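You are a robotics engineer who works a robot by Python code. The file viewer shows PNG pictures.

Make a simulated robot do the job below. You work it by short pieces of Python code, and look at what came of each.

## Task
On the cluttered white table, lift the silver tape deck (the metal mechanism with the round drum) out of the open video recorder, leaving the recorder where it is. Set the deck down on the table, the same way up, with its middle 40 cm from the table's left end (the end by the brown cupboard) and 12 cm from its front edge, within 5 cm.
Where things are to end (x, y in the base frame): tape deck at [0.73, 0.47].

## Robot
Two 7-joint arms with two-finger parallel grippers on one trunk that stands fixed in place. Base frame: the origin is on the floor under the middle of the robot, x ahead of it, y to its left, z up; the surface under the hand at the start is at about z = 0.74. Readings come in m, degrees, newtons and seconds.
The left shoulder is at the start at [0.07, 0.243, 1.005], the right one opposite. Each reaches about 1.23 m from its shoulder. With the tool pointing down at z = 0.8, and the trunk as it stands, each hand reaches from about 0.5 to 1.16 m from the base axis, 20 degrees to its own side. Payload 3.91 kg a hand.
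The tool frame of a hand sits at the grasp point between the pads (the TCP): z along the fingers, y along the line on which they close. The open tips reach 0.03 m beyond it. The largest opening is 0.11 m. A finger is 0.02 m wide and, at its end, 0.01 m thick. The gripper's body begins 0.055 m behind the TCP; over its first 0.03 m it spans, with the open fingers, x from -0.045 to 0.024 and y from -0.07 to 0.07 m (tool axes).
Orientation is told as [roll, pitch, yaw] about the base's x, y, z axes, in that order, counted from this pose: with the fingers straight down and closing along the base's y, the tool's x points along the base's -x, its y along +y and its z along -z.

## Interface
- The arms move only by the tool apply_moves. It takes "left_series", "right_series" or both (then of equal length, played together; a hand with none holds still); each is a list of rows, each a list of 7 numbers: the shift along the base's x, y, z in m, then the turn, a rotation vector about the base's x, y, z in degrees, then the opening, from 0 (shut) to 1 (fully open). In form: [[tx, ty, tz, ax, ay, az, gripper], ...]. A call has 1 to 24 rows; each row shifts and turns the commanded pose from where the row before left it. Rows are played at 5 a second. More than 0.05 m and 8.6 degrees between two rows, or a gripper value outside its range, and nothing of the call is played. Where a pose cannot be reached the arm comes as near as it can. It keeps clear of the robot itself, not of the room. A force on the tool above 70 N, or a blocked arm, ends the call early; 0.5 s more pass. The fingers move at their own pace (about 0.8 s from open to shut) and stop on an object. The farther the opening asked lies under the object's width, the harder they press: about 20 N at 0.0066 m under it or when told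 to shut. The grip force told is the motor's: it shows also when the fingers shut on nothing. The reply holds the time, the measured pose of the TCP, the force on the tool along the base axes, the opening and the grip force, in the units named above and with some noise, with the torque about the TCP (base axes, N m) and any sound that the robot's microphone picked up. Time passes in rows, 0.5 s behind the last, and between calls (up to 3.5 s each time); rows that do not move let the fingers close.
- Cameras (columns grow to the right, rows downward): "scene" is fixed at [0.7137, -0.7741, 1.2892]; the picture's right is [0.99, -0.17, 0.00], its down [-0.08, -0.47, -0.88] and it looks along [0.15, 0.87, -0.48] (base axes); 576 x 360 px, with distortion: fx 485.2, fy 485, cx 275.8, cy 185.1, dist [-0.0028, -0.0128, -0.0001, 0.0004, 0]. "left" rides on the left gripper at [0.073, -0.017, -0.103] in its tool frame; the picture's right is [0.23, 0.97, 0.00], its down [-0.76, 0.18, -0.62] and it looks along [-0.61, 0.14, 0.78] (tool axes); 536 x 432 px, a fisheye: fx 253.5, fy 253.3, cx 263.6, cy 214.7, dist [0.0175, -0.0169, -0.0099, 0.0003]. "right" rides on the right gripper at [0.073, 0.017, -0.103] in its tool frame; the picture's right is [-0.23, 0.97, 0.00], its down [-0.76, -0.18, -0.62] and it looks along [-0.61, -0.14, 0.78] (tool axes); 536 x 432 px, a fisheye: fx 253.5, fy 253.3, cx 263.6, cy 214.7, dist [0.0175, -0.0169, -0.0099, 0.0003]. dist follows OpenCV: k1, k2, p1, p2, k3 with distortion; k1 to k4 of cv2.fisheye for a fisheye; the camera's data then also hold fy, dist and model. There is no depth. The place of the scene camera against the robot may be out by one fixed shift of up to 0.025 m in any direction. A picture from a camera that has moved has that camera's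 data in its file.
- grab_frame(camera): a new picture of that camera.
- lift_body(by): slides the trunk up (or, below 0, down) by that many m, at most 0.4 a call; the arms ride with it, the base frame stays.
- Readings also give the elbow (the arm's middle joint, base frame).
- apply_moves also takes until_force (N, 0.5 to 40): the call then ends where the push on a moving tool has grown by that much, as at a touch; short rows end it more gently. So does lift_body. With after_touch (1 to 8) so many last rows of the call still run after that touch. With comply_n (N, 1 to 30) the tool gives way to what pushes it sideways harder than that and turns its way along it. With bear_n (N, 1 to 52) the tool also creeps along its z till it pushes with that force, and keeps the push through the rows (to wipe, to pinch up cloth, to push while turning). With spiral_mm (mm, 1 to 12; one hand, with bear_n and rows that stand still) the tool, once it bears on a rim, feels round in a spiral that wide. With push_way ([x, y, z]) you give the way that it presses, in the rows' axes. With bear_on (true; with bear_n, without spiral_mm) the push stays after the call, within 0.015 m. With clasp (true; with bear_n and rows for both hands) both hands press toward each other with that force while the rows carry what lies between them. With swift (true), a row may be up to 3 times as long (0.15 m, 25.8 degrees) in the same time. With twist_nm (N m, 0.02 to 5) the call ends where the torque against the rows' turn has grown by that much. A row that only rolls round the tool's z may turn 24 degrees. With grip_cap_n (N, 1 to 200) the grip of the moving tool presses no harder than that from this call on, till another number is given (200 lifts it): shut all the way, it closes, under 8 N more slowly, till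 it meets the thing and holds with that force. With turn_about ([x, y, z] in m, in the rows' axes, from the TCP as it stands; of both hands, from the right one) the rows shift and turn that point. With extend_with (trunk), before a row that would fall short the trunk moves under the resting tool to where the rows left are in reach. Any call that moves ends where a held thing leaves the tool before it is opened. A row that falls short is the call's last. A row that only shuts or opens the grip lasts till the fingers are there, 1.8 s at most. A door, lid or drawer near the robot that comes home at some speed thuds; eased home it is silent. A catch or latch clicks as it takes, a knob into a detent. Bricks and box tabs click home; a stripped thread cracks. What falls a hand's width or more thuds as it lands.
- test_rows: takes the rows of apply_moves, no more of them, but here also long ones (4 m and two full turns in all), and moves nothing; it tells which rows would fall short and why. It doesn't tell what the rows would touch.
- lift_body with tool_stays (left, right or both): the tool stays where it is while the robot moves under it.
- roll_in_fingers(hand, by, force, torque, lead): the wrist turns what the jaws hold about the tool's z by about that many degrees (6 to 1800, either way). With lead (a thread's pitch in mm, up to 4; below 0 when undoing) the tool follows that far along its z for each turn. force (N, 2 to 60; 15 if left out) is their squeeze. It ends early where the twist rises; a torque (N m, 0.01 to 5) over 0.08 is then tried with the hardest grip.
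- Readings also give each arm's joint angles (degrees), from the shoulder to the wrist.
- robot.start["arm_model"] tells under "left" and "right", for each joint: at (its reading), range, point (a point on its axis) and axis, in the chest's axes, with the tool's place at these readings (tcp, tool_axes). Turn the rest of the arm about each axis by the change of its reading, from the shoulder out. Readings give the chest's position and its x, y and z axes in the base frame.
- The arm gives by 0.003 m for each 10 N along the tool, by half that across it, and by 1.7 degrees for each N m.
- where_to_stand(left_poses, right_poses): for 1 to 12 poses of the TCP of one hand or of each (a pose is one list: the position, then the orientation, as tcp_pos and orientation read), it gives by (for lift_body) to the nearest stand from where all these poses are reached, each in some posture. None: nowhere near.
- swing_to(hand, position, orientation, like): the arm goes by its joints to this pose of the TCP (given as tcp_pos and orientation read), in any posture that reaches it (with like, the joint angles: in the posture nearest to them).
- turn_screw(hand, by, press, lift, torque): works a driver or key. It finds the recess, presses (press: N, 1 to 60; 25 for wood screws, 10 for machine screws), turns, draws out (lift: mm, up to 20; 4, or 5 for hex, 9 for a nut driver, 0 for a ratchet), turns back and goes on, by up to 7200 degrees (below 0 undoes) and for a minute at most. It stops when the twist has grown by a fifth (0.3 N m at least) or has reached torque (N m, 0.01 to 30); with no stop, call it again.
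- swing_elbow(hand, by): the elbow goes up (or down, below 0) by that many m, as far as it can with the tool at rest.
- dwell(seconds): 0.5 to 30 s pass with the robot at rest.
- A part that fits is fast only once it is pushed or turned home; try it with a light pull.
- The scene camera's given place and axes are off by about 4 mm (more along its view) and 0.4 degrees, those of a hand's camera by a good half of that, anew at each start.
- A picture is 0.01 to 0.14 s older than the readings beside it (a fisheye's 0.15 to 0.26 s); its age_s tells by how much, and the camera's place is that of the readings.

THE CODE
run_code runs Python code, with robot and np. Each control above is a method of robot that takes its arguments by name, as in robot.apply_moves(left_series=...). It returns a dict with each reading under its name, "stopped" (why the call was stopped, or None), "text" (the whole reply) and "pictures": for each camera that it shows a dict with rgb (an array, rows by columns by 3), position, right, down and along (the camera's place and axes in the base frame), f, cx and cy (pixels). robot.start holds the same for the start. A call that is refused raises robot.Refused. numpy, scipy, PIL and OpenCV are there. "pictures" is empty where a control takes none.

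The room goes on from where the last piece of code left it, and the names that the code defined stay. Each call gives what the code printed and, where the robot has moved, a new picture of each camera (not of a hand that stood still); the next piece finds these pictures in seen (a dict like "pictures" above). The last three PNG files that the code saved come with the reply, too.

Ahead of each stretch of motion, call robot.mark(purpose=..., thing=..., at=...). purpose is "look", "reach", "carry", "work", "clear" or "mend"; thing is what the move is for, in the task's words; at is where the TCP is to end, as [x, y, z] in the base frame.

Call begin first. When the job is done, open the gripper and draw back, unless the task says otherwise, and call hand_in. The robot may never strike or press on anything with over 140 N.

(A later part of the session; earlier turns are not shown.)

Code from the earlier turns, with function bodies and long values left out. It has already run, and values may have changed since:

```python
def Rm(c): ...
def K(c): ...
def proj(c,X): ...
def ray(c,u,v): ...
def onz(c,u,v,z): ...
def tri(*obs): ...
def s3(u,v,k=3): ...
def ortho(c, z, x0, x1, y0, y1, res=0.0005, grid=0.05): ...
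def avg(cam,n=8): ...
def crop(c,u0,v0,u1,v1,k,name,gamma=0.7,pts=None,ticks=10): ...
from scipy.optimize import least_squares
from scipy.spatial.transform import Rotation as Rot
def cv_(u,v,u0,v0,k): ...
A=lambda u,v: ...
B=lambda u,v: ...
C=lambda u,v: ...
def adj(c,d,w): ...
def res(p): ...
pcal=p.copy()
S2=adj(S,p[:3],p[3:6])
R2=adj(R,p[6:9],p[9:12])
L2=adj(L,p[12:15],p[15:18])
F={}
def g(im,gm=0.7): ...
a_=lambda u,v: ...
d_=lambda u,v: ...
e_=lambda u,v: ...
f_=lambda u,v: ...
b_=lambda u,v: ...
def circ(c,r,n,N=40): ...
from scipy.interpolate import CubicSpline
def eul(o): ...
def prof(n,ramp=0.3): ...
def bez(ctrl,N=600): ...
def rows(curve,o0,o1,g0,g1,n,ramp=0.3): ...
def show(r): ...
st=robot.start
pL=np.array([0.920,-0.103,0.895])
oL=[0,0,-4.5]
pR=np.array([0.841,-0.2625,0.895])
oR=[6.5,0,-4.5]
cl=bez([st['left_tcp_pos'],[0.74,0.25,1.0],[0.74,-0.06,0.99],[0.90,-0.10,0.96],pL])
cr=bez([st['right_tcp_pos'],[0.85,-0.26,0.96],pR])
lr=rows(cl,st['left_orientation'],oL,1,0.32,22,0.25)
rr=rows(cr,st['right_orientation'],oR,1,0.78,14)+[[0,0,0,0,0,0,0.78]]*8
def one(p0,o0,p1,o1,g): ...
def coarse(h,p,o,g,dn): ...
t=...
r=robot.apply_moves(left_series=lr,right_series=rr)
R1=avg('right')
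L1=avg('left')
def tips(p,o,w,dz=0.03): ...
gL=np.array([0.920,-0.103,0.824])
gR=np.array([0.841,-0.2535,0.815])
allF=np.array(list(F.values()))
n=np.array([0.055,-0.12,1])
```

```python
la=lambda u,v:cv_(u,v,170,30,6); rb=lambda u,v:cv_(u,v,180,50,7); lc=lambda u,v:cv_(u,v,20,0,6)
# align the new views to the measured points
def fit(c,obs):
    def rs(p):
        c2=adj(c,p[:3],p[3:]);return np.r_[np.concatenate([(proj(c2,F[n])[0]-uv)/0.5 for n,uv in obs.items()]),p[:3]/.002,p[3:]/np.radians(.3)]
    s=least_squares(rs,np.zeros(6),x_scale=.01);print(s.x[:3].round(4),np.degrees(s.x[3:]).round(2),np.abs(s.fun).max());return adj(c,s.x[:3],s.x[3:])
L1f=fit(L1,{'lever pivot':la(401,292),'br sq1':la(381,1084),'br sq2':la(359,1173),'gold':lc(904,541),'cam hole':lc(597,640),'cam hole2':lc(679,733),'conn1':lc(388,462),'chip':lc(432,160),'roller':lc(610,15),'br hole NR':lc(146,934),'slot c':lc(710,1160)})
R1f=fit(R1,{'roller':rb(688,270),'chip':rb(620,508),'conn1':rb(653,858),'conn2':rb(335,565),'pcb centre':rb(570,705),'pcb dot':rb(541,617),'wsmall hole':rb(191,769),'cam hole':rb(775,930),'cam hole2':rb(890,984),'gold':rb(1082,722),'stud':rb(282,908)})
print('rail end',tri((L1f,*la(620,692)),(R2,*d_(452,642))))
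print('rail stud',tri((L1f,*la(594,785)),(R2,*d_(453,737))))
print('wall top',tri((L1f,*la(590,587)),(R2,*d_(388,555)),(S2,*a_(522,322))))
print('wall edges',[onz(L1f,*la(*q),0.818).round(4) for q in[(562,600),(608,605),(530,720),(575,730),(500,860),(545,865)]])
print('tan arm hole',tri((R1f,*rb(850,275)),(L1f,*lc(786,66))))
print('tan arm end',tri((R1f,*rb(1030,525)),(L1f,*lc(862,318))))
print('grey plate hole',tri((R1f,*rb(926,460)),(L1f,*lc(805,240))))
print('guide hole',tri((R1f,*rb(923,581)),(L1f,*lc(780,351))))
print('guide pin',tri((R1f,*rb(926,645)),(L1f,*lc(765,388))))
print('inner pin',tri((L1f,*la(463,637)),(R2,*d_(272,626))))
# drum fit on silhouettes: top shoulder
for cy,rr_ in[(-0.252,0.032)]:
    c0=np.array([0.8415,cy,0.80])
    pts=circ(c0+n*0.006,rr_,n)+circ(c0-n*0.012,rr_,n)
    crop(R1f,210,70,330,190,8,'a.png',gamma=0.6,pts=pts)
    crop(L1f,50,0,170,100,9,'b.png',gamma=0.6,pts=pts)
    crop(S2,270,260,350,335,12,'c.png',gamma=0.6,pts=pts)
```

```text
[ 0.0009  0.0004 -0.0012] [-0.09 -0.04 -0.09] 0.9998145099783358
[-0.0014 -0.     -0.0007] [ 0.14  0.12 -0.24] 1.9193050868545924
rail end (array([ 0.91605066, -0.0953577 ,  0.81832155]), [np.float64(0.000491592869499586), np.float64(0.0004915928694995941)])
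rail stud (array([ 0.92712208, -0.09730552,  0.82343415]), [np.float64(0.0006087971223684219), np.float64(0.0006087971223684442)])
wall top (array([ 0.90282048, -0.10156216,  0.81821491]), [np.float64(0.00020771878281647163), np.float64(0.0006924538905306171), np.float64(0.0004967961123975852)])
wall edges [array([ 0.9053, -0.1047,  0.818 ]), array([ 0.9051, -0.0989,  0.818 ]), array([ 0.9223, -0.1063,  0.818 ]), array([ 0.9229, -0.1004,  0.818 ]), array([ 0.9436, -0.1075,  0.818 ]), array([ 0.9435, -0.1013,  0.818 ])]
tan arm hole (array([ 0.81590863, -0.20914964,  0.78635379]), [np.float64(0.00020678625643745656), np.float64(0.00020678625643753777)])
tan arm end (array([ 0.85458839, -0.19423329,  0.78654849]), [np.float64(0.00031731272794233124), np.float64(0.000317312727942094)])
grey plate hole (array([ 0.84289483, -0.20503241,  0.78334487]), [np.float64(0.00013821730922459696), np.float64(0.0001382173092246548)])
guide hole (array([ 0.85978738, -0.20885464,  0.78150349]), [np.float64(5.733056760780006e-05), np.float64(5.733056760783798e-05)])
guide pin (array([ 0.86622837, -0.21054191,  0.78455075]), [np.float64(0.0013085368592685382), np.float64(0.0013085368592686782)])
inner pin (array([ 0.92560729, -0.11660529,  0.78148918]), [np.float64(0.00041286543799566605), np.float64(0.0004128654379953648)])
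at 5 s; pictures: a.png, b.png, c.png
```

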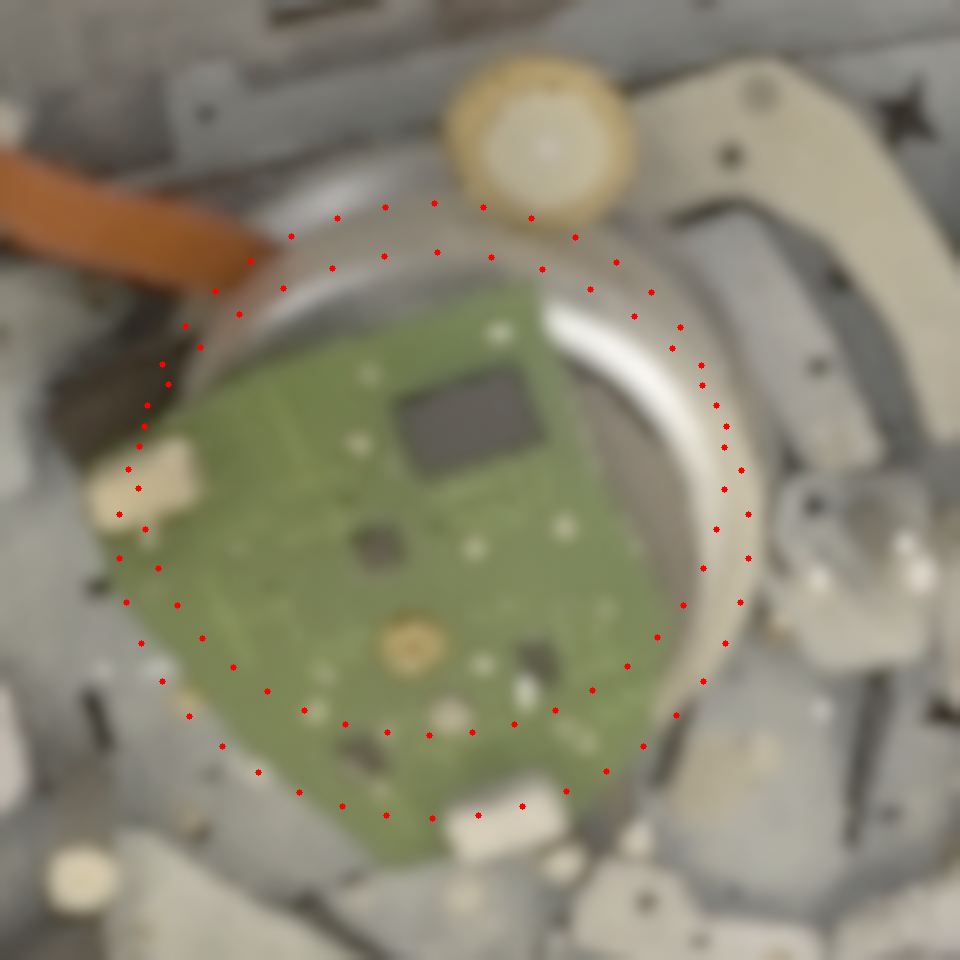

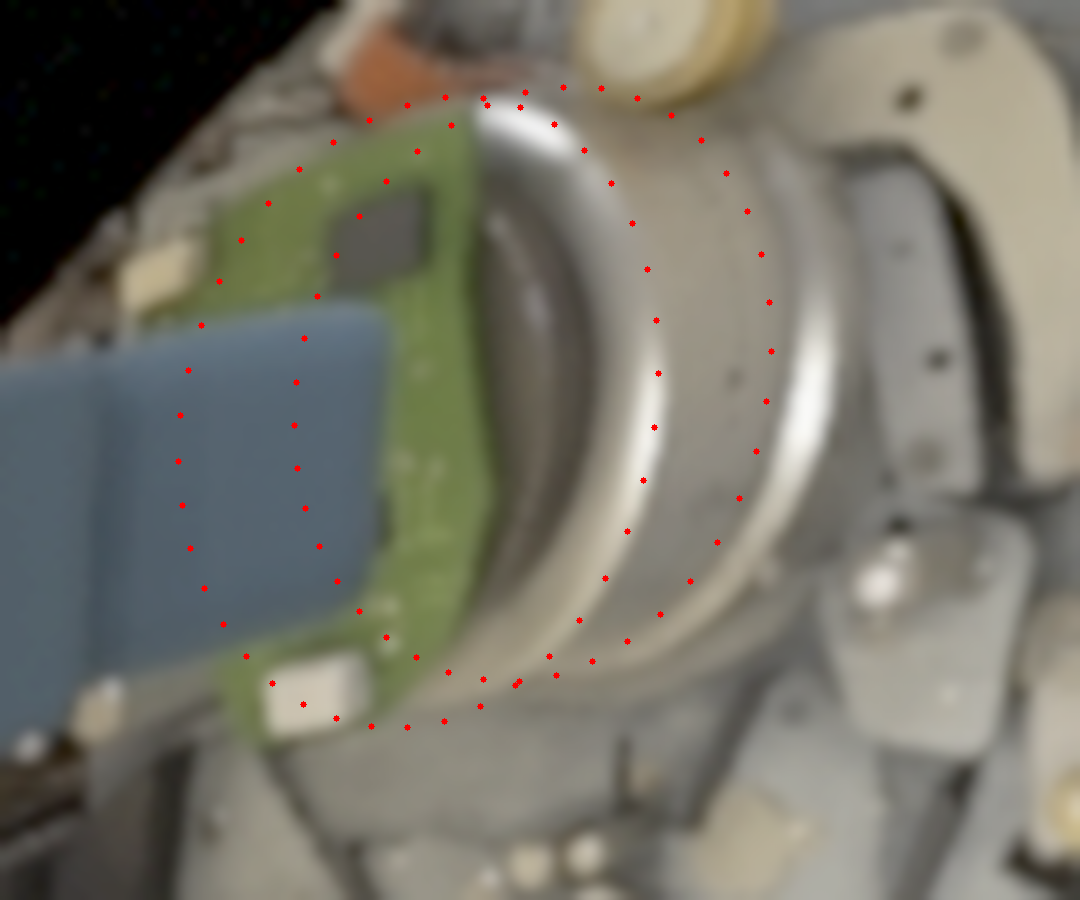

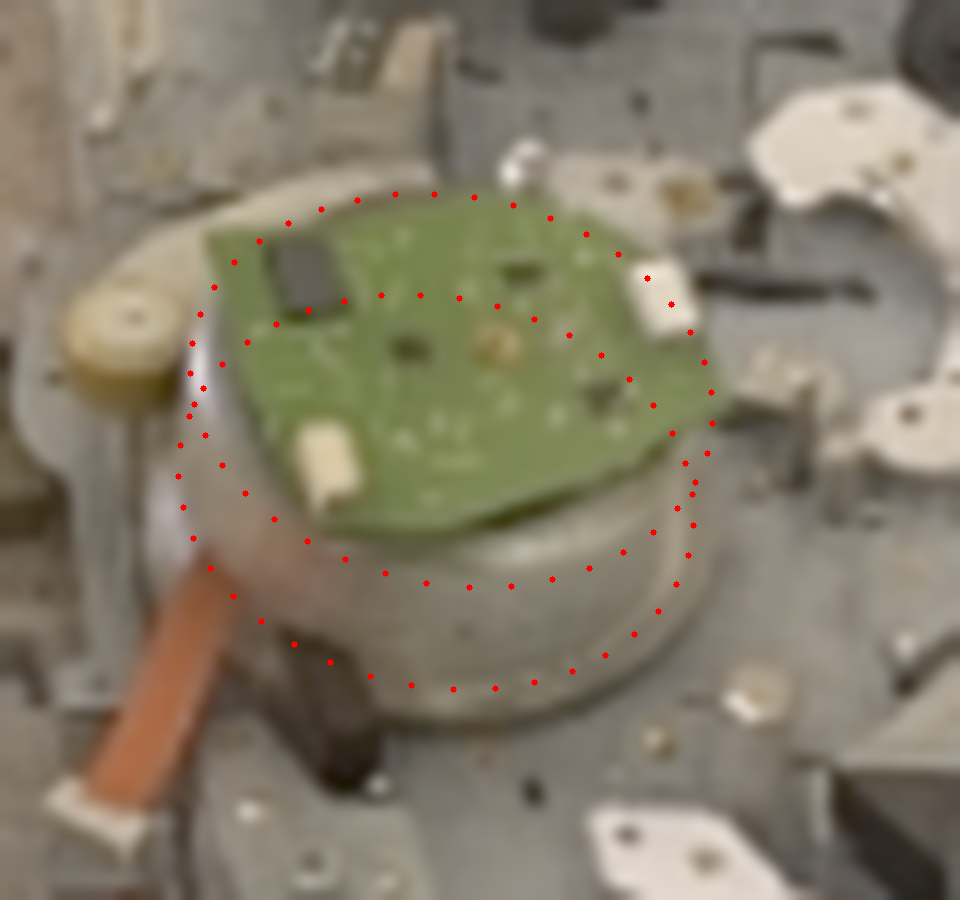

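```python
pts=[onz(L1f,*la(594,785),z) for z in(0.80,0.81,0.815,0.82,0.825)]+[onz(L1f,*la(620,692),z) for z in(0.80,0.81,0.815,0.82)]
print(np.round(pts,4))
crop(S2,310,212,360,240,28,'a.png',gamma=0.6,pts=pts)
crop(L1f,240,110,300,220,12,'b.png',gamma=0.45)
```

```text
[[ 0.9392 -0.0949  0.8   ]
 [ 0.9343 -0.0959  0.81  ]
 [ 0.9319 -0.0964  0.815 ]
 [ 0.9295 -0.0969  0.82  ]
 [ 0.927  -0.0974  0.825 ]
 [ 0.9241 -0.0936  0.8   ]
 [ 0.92   -0.0946  0.81  ]
 [ 0.9179 -0.0952  0.815 ]
 [ 0.9159 -0.0957  0.82  ]]
at 5 s; pictures: a.png, b.png
```

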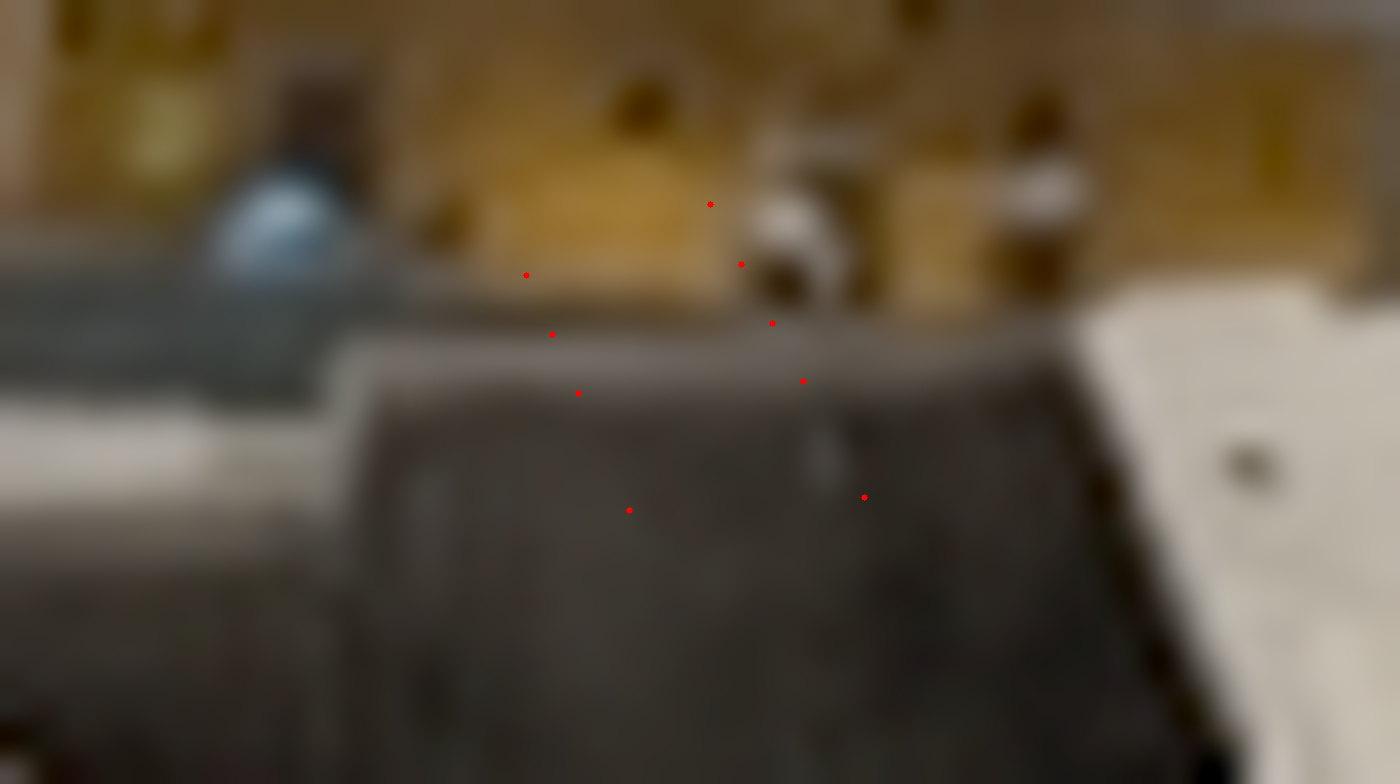

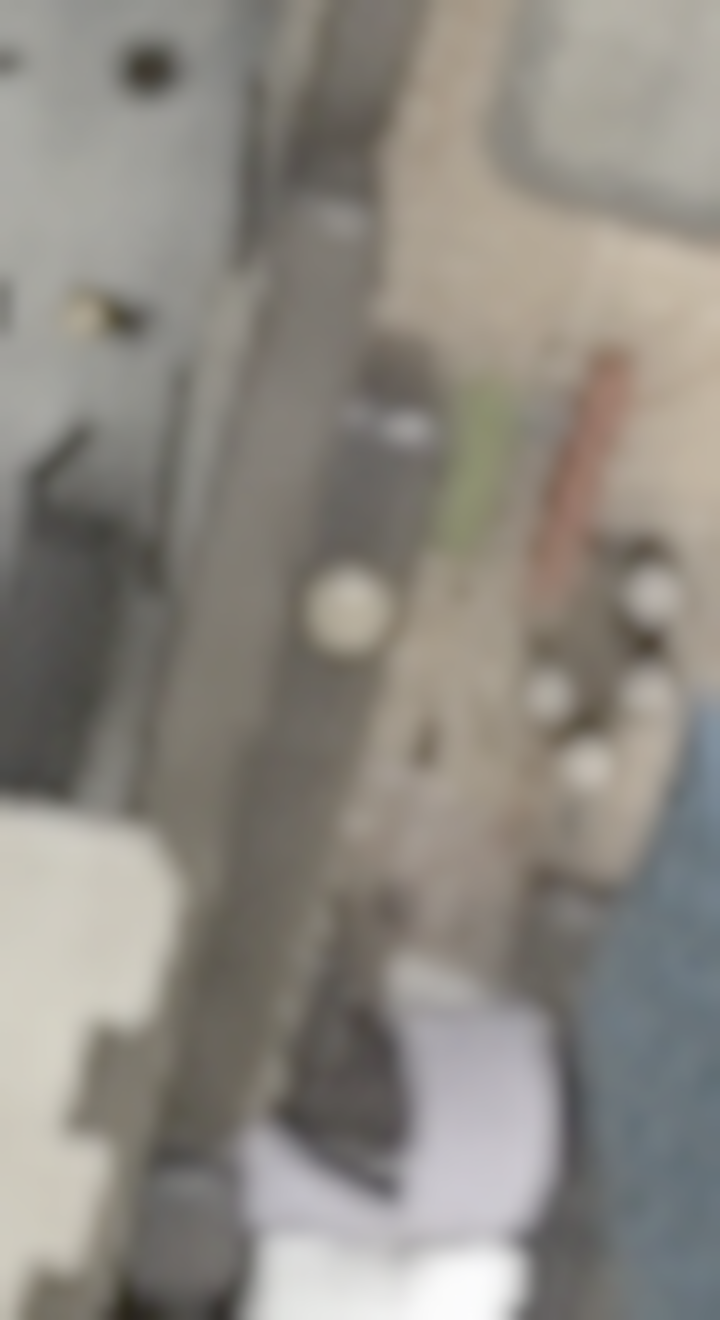

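```python
print(r['pictures']['left']['position'],L1['position'],r['pictures']['right']['position'],R1['position'])
gL=np.array([0.909,-0.102,0.818]);gR=np.array([0.8415,-0.253,0.818])
cl=bez([r['left_tcp_pos'],gL+[0,0,0.05],gL+[0,0,0.03],gL])
cr=bez([r['right_tcp_pos'],gR+[0,-0.004,0.035],gR])
lr=rows(cl,r['left_orientation'],oL,0.32,0.32,10,0.15);rr=rows(cr,r['right_orientation'],oR,0.78,0.78,10,0.15)
robot.mark(purpose="reach",thing="tape deck",at=gR.tolist())
r=robot.apply_moves(left_series=lr,right_series=rr,until_force=6);show(r)
```

```text
Traceback (most recent call last):
  File "code14", line 2, in <module>
    print(r['pictures']['left']['position'],L1['position'],r['pictures']['right']['position'],R1['position'])
          ~~~~~~~~~~~~~^^^^^^^^
KeyError: 'left'
at 5 s; pictures: none, as the robot has not moved
```

```python
gL=np.array([0.909,-0.102,0.818]);gR=np.array([0.8415,-0.253,0.818])
cl=bez([r['left_tcp_pos'],gL+[0,0,0.05],gL+[0,0,0.03],gL])
cr=bez([r['right_tcp_pos'],gR+[0,-0.004,0.035],gR])
lr=rows(cl,r['left_orientation'],oL,0.32,0.32,10,0.15);rr=rows(cr,r['right_orientation'],oR,0.78,0.78,10,0.15)
robot.mark(purpose="reach",thing="tape deck",at=gR.tolist())
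r=robot.apply_moves(left_series=lr,right_series=rr,until_force=6);show(r)
```

```text
None
clock: 9.3
left_tcp_pos: [0.9097, -0.1012, 0.8192]
left_orientation: [-0.1, 0.2, -4.6]
left_contact_force: [0.1, 0.1, 0.4]
left_ft_torque: [0.0, 0.0, -0.01]
left_gripper_width: 0.0351
left_gripper_force: 0.0
left_joint angles: [88.9, 10.9, -86.0, 69.7, 87.3, -92.7, 54.1]
left_elbow: [0.6065, 0.3069, 0.9941]
right_tcp_pos: [0.8407, -0.2527, 0.8181]
right_orientation: [6.6, -0.1, -4.8]
right_contact_force: [0.1, 0.6, 0.4]
right_ft_torque: [-0.04, -0.03, -0.02]
right_gripper_width: 0.0862
right_gripper_force: 0.0
right_joint angles: [80.4, 46.4, -74.7, 95.0, 87.5, -93.2, 52.3]
right_elbow: [0.4666, -0.6097, 0.948]
left joints allow a turn about the tool's z of: [220.0, -120.0]
right joints allow a turn about the tool's z of: [120.0, -220.0]
trunk travel left (down, up): [-0.45, 0.49]
chest position: [0.0111, -0.0037, 1.001]
chest axes: [[0.9999, 0.0, -0.0116], [0.0, 1.0, 0.0027], [0.0116, -0.0027, 0.9999]]
at 9 s; pictures: scene, right, left
```

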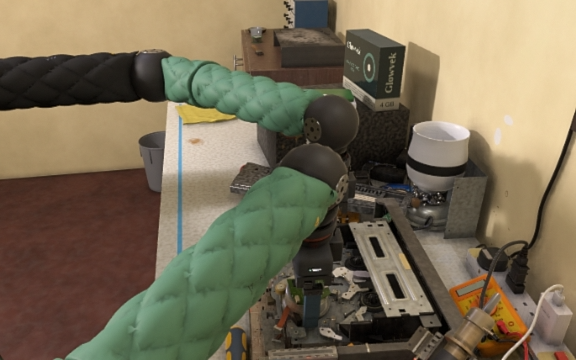

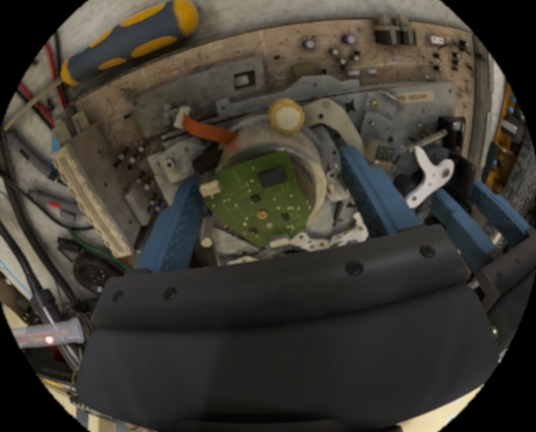

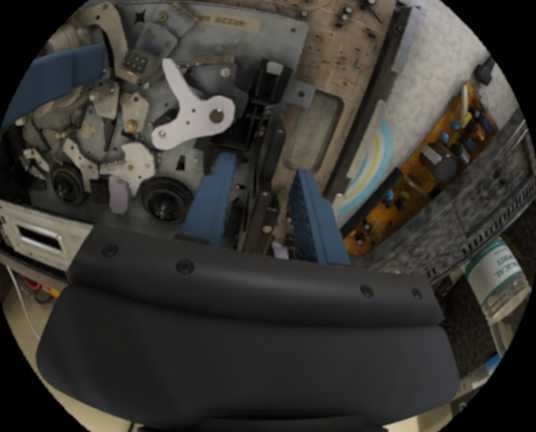

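```python
R3=avg('right',4);L3=avg('left',4)
mid=[np.array(r['left_tcp_pos'])*[1,1,0]+[dx,-0.078*dx,0.818] for dx in(-0.01,0,0.01,0.02)]
crop(L3,200,110,340,265,8,'a.png',gamma=0.5,pts=mid+tips(r['left_tcp_pos'],r['left_orientation'],0.035))
pts=circ(np.array([0.8415,-0.251,0.80])+n*0.006,0.032,n)+tips(r['right_tcp_pos'],r['right_orientation'],0.086)
crop(R3,160,90,400,270,6,'b.png',gamma=0.6,pts=pts)
```

```text
at 9 s; pictures: a.png, b.png
```

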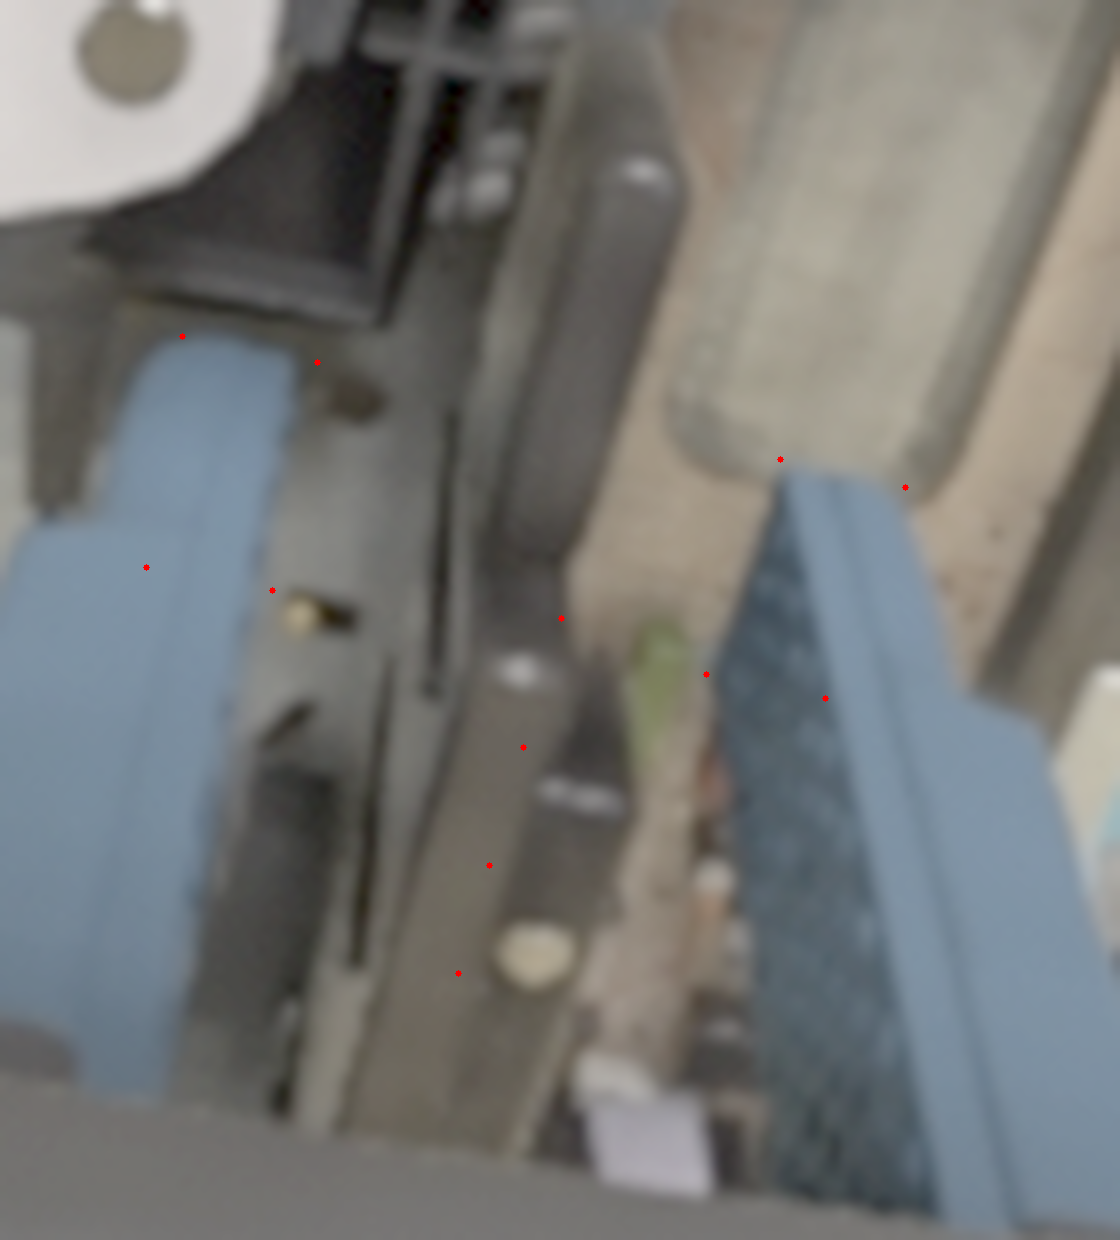

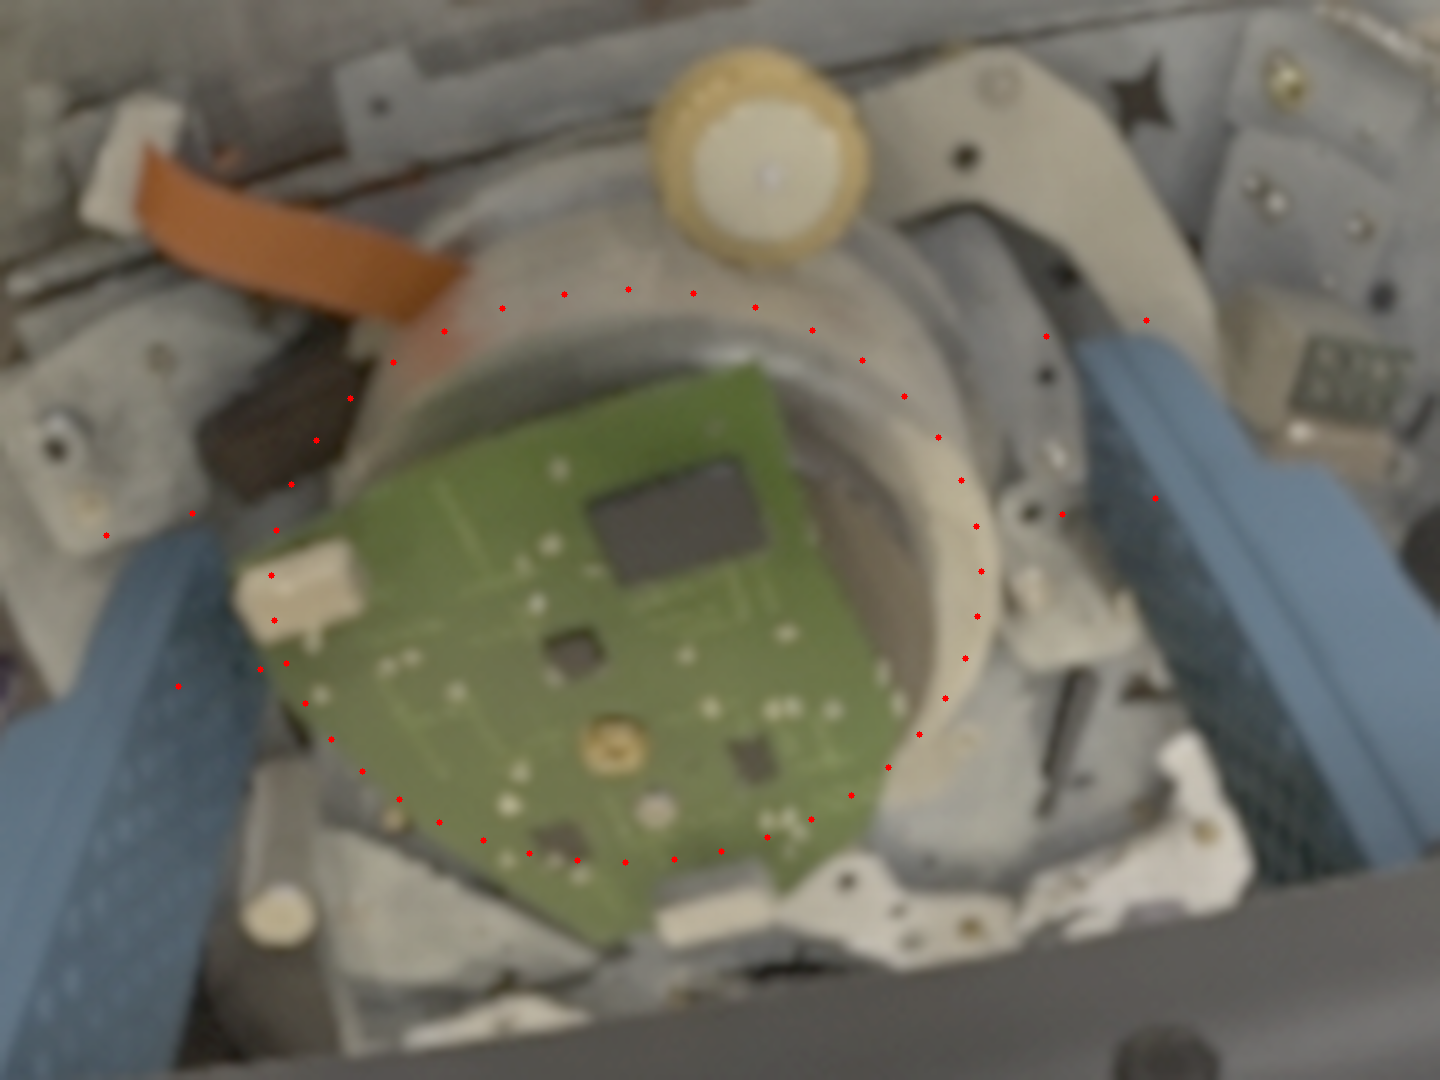

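```python
print(tri((L1,*la(612,692)),(L3,*cv_(582,797,200,110,8))),tri((L1,*la(590,587)),(L3,*cv_(520,670,200,110,8))))
robot.mark(purpose="reach",thing="tape deck",at=gR.tolist())
lr=[[-0.002,-0.0006,0,0,0,0,0.2]]+[[0,0,0,0,0,0,g] for g in(0.08,0,0,0)]
rr=[[0,0,0,0,0,0,g] for g in(0.66,0.54,0.3,0,0)]
r=robot.apply_moves(left_series=lr,right_series=rr);show(r)
```

```text
(array([ 0.91998104, -0.09537824,  0.80878977]), [np.float64(3.17439101248289e-05), np.float64(3.174391012492426e-05)]) (array([ 0.90094493, -0.10223458,  0.82244364]), [np.float64(0.0005041928238989487), np.float64(0.0005041928238988998)])
None
clock: 10.8
left_tcp_pos: [0.9077, -0.1027, 0.8187]
left_orientation: [0.0, 0.2, -5.1]
left_contact_force: [-0.8, 1.9, 0.2]
left_mean force: [-0.48, 1.63, 0.3]
left_ft_torque: [-0.01, -0.02, -0.28]
left_gripper_width: 0.0075
left_gripper_force: 20.2
left_joint angles: [88.9, 10.8, -86.0, 69.8, 87.3, -92.8, 53.8]
left_elbow: [0.6088, 0.3055, 0.9917]
right_tcp_pos: [0.8418, -0.2547, 0.8186]
right_orientation: [7.4, 0.3, -4.9]
right_contact_force: [-1.1, -3.5, 2.4]
right_mean force: [-0.95, -2.47, 1.57]
right_ft_torque: [0.59, -0.03, -0.07]
right_gripper_width: 0.0656
right_gripper_force: 19.5
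right_joint angles: [80.1, 46.5, -74.4, 94.8, 88.0, -92.9, 52.1]
right_elbow: [0.4632, -0.6137, 0.9443]
left joints allow a turn about the tool's z of: [220.0, -120.0]
right joints allow a turn about the tool's z of: [120.0, -220.0]
trunk travel left (down, up): [-0.45, 0.49]
chest position: [0.0108, -0.0039, 1.001]
chest axes: [[0.9999, 0.0, -0.0112], [0.0, 1.0, 0.0029], [0.0112, -0.0029, 0.9999]]
at 11 s; pictures: scene, right, left
```

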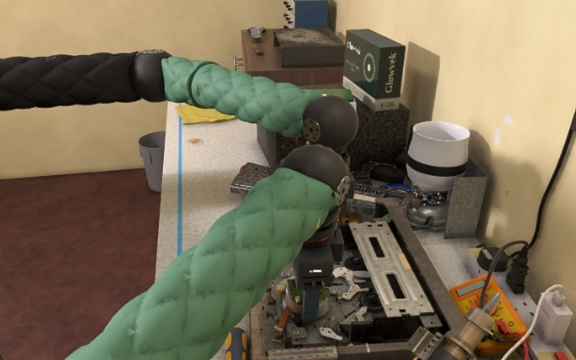

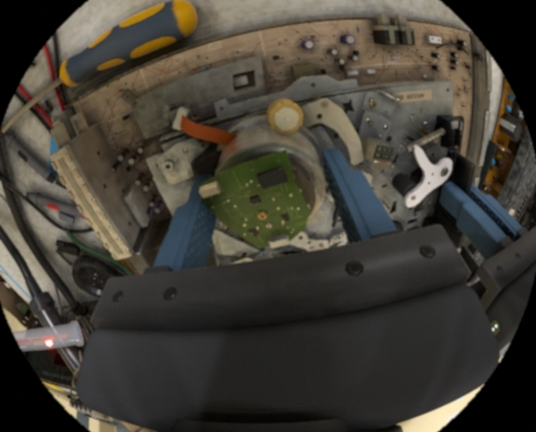

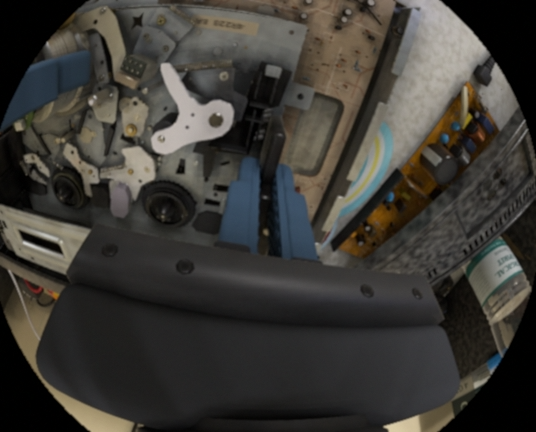

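```python
grip0=dict(l=np.array(r['left_tcp_pos']),r=np.array(r['right_tcp_pos']))
robot.mark(purpose="carry",thing="tape deck",at=[0.665,0.432,0.80])
up=[[0,0,dz,0,0,0,0] for dz in(0.002,0.004,0.005,0.005,0.005,0.005,0.004)]
r=robot.apply_moves(left_series=up,right_series=up,until_force=22);show(r)
```

```text
None
clock: 12.7
left_tcp_pos: [0.9088, -0.1017, 0.8457]
left_orientation: [0.0, 0.6, -4.9]
left_contact_force: [0.1, 1.7, -6.3]
left_ft_torque: [-0.02, 0.24, -0.19]
left_gripper_width: 0.0075
left_gripper_force: 20.7
left_joint angles: [91.0, 10.8, -85.9, 69.7, 89.4, -94.2, 53.9]
left_elbow: [0.6068, 0.3078, 1.0144]
right_tcp_pos: [0.8413, -0.254, 0.8459]
right_orientation: [7.4, 0.3, -4.7]
right_contact_force: [-0.6, -2.1, -3.9]
right_ft_torque: [0.74, -0.03, 0.08]
right_gripper_width: 0.0654
right_gripper_force: 19.2
right_joint angles: [82.2, 46.4, -73.8, 94.8, 89.6, -94.8, 52.3]
right_elbow: [0.4641, -0.6114, 0.9545]
left joints allow a turn about the tool's z of: [220.0, -120.0]
right joints allow a turn about the tool's z of: [120.0, -220.0]
trunk travel left (down, up): [-0.45, 0.49]
chest position: [0.0113, -0.0029, 0.9991]
chest axes: [[0.9999, 0.0, -0.0126], [0.0, 1.0, 0.003], [0.0126, -0.003, 0.9999]]
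at 13 s; pictures: scene, right, left
```

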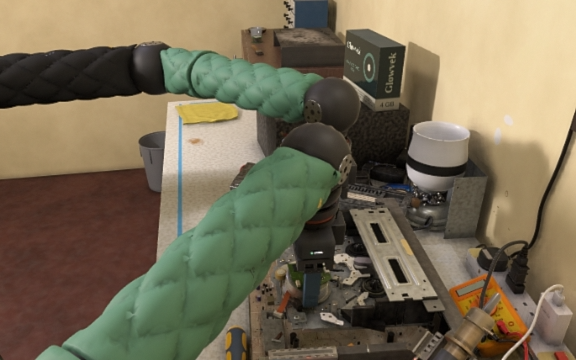

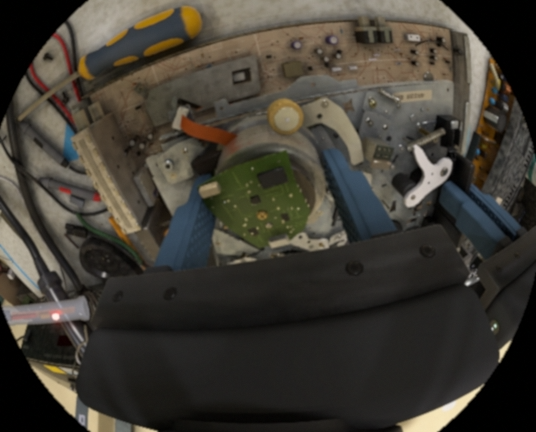

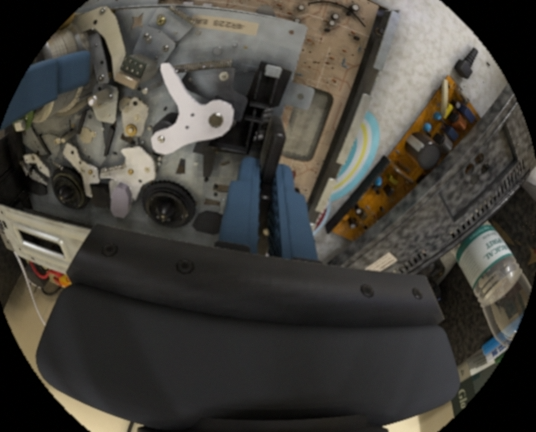

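```python
S4=adj(avg('scene',4),pcal[:3],pcal[3:6])
crop(S4,150,90,330,230,8,'a.png',gamma=0.7)
crop(L2,0,85,110,200,9,'b.png',gamma=0.7)
crop(S4,230,190,480,360,6,'c.png',gamma=0.7,pts=[F[k]+[0,0,0.027] for k in F if k.startswith(('br','slot','tape','wsmall','cam'))]+[F['band'],F['cap1'],F['cap2'],[1.0302,-0.0622,0.8247]])
W=np.array([[0,0,0],[-0.004,0.001,0.03],[-0.05,0.018,0.058],[-0.13,0.075,0.065],[-0.185,0.2,0.065],[-0.192,0.38,0.062],[-0.185,0.56,0.05],[-0.179,0.655,0.025],[-0.177,0.688,-0.005],[-0.177,0.69,-0.022]])
tt=np.r_[0,np.cumsum(np.linalg.norm(np.diff(W,axis=0),axis=1))]
curve=CubicSpline(tt,W,bc_type='natural')(np.linspace(0,tt[-1],800))
cr_=rows(curve,[0,0,0],[0,0,0],0,0,24,0.22)
pos=np.array([0.905,-0.22,0.777])+np.cumsum(np.array(cr_)[:,:3],0)
print(np.c_[pos,np.linalg.norm(np.array(cr_)[:,:3],axis=1)].round(3))
print(robot.test_rows(left_series=cr_,right_series=cr_)['text'])
```

```text
[[ 0.905 -0.22   0.778  0.001]
 [ 0.905 -0.22   0.787  0.009]
 [ 0.901 -0.219  0.807  0.021]
 [ 0.876 -0.211  0.828  0.033]
 [ 0.839 -0.194  0.838  0.043]
 [ 0.801 -0.17   0.842  0.045]
 [ 0.769 -0.137  0.842  0.045]
 [ 0.745 -0.099  0.842  0.045]
 [ 0.729 -0.056  0.842  0.045]
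 [ 0.719 -0.012  0.842  0.045]
 [ 0.713  0.033  0.842  0.045]
 [ 0.711  0.078  0.841  0.045]
 [ 0.712  0.123  0.84   0.045]
 [ 0.713  0.169  0.839  0.045]
 [ 0.715  0.214  0.837  0.045]
 [ 0.716  0.259  0.834  0.045]
 [ 0.718  0.305  0.831  0.045]
 [ 0.721  0.35   0.826  0.045]
 [ 0.723  0.394  0.817  0.045]
 [ 0.726  0.434  0.803  0.043]
 [ 0.728  0.461  0.784  0.033]
 [ 0.728  0.469  0.765  0.02 ]
 [ 0.728  0.47   0.756  0.009]
 [ 0.728  0.47   0.755  0.001]]
every row is in reach
at 13 s; pictures: scene, a.png, b.png, c.png
```

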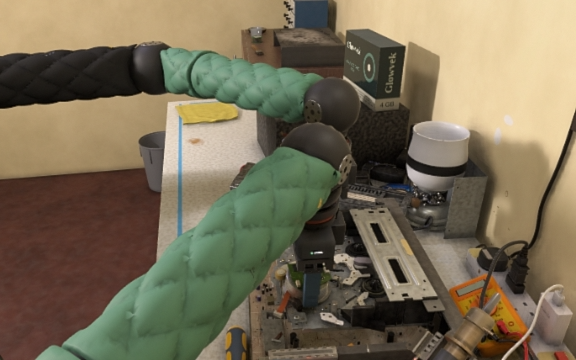

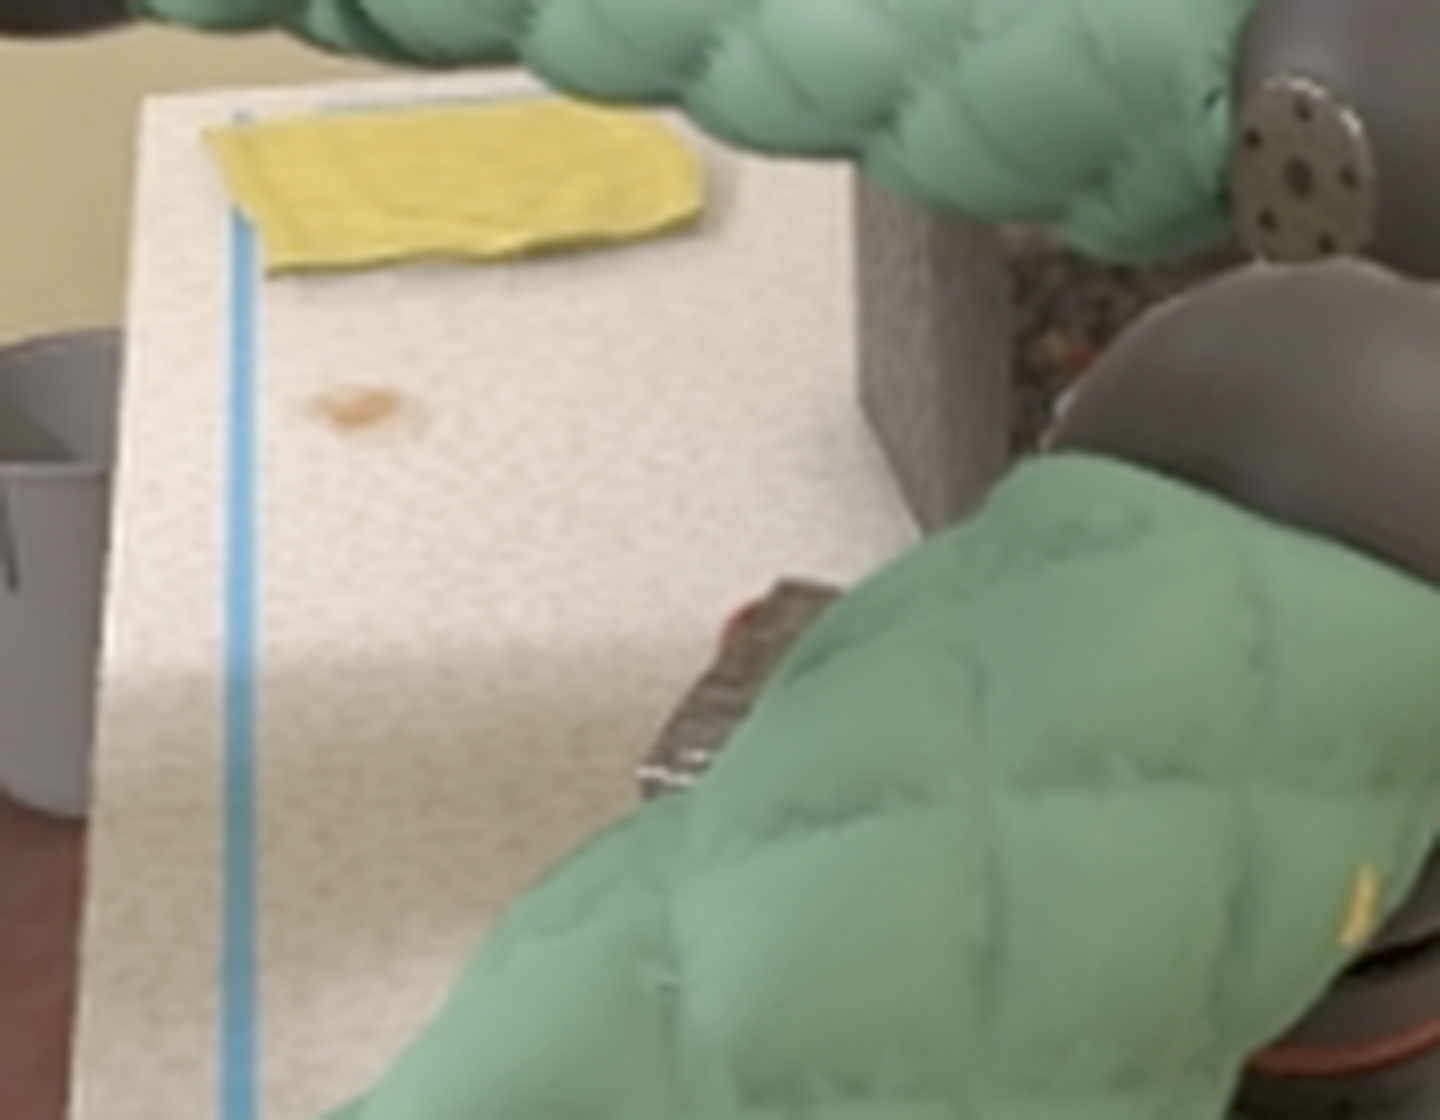

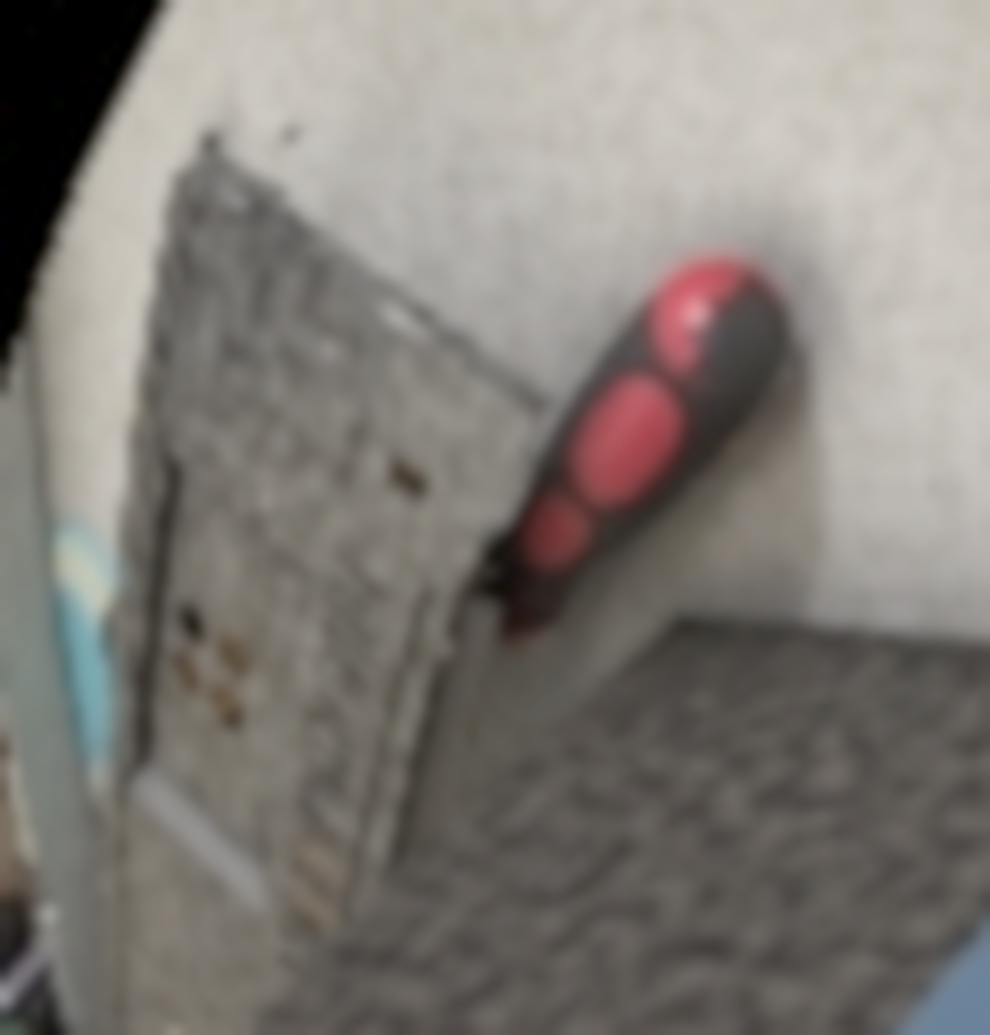

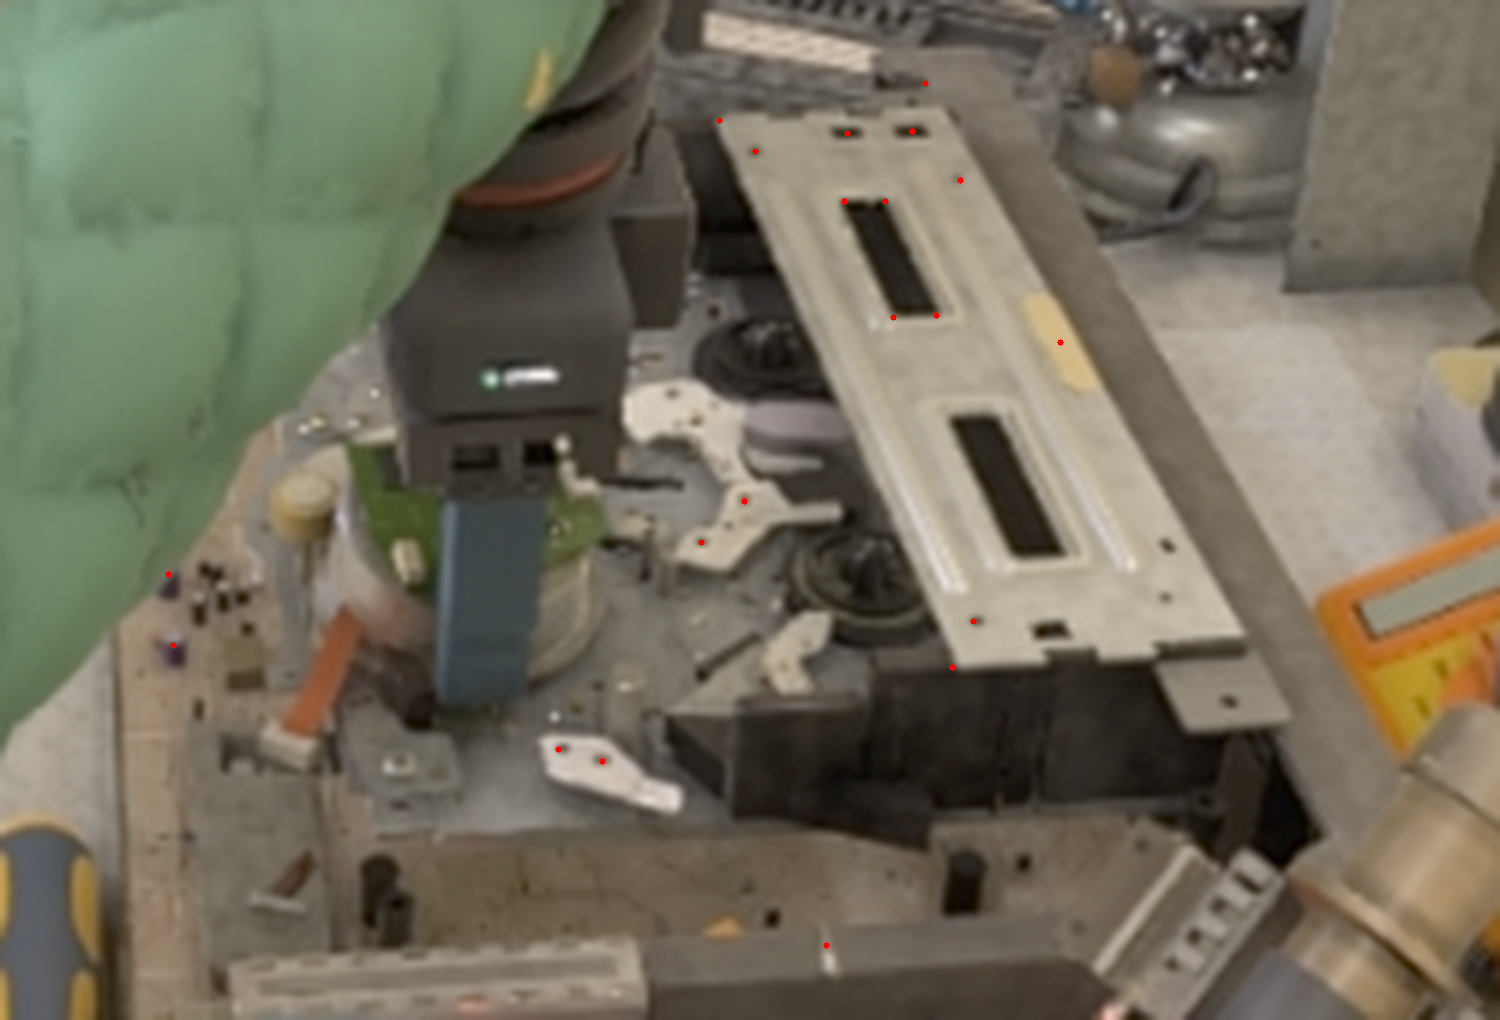

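```python
cov,e=tri((S4,*cv_(783,580,150,90,8)),(L2,*cv_(545,410,0,85,9)));print('cover top corner',cov,e)
print('box corner',onz(S4,*cv_(860,402,150,90,8),0.74))
if cov[2]<0.815:
    robot.mark(purpose="carry",thing="tape deck",at=[0.664,0.436,0.795])
    r=robot.apply_moves(left_series=cr_,right_series=cr_);show(r)
```

```text
cover top corner [0.81157147 0.2353402  0.78773924] [np.float64(0.00014071630386910047), np.float64(0.00014071630386900506)]
box corner [0.86597126 0.47392683 0.74      ]
None
clock: 18.0
left_tcp_pos: [0.7293, 0.591, 0.8236]
left_orientation: [0.5, 0.2, -4.8]
left_contact_force: [-0.5, 2.8, -10.8]
left_ft_torque: [0.29, 0.09, -0.3]
left_gripper_width: 0.0075
left_gripper_force: 19.8
left_joint angles: [85.8, 74.3, -82.3, 98.7, 88.5, -93.8, 19.4]
left_elbow: [0.251, 0.7489, 0.9967]
right_tcp_pos: [0.6622, 0.4395, 0.8256]
right_orientation: [7.9, 0.1, -5.1]
right_contact_force: [0.3, -2.3, 0.5]
right_ft_torque: [0.91, -0.14, -0.05]
right_gripper_width: 0.0653
right_gripper_force: 19.5
right_joint angles: [85.7, -12.6, -82.9, 75.0, 83.1, -88.3, 92.0]
right_elbow: [0.5878, -0.088, 0.9704]
left joints allow a turn about the tool's z of: [190.0, -150.0]
right joints allow a turn about the tool's z of: [80.0, -260.0]
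trunk travel left (down, up): [-0.445, 0.495]
chest position: [0.0107, 0.0081, 1.0035]
chest axes: [[0.9999, 0.0002, -0.0101], [-0.0003, 1.0, -0.0073], [0.0101, 0.0073, 0.9999]]
at 18 s; pictures: scene, right, left
```

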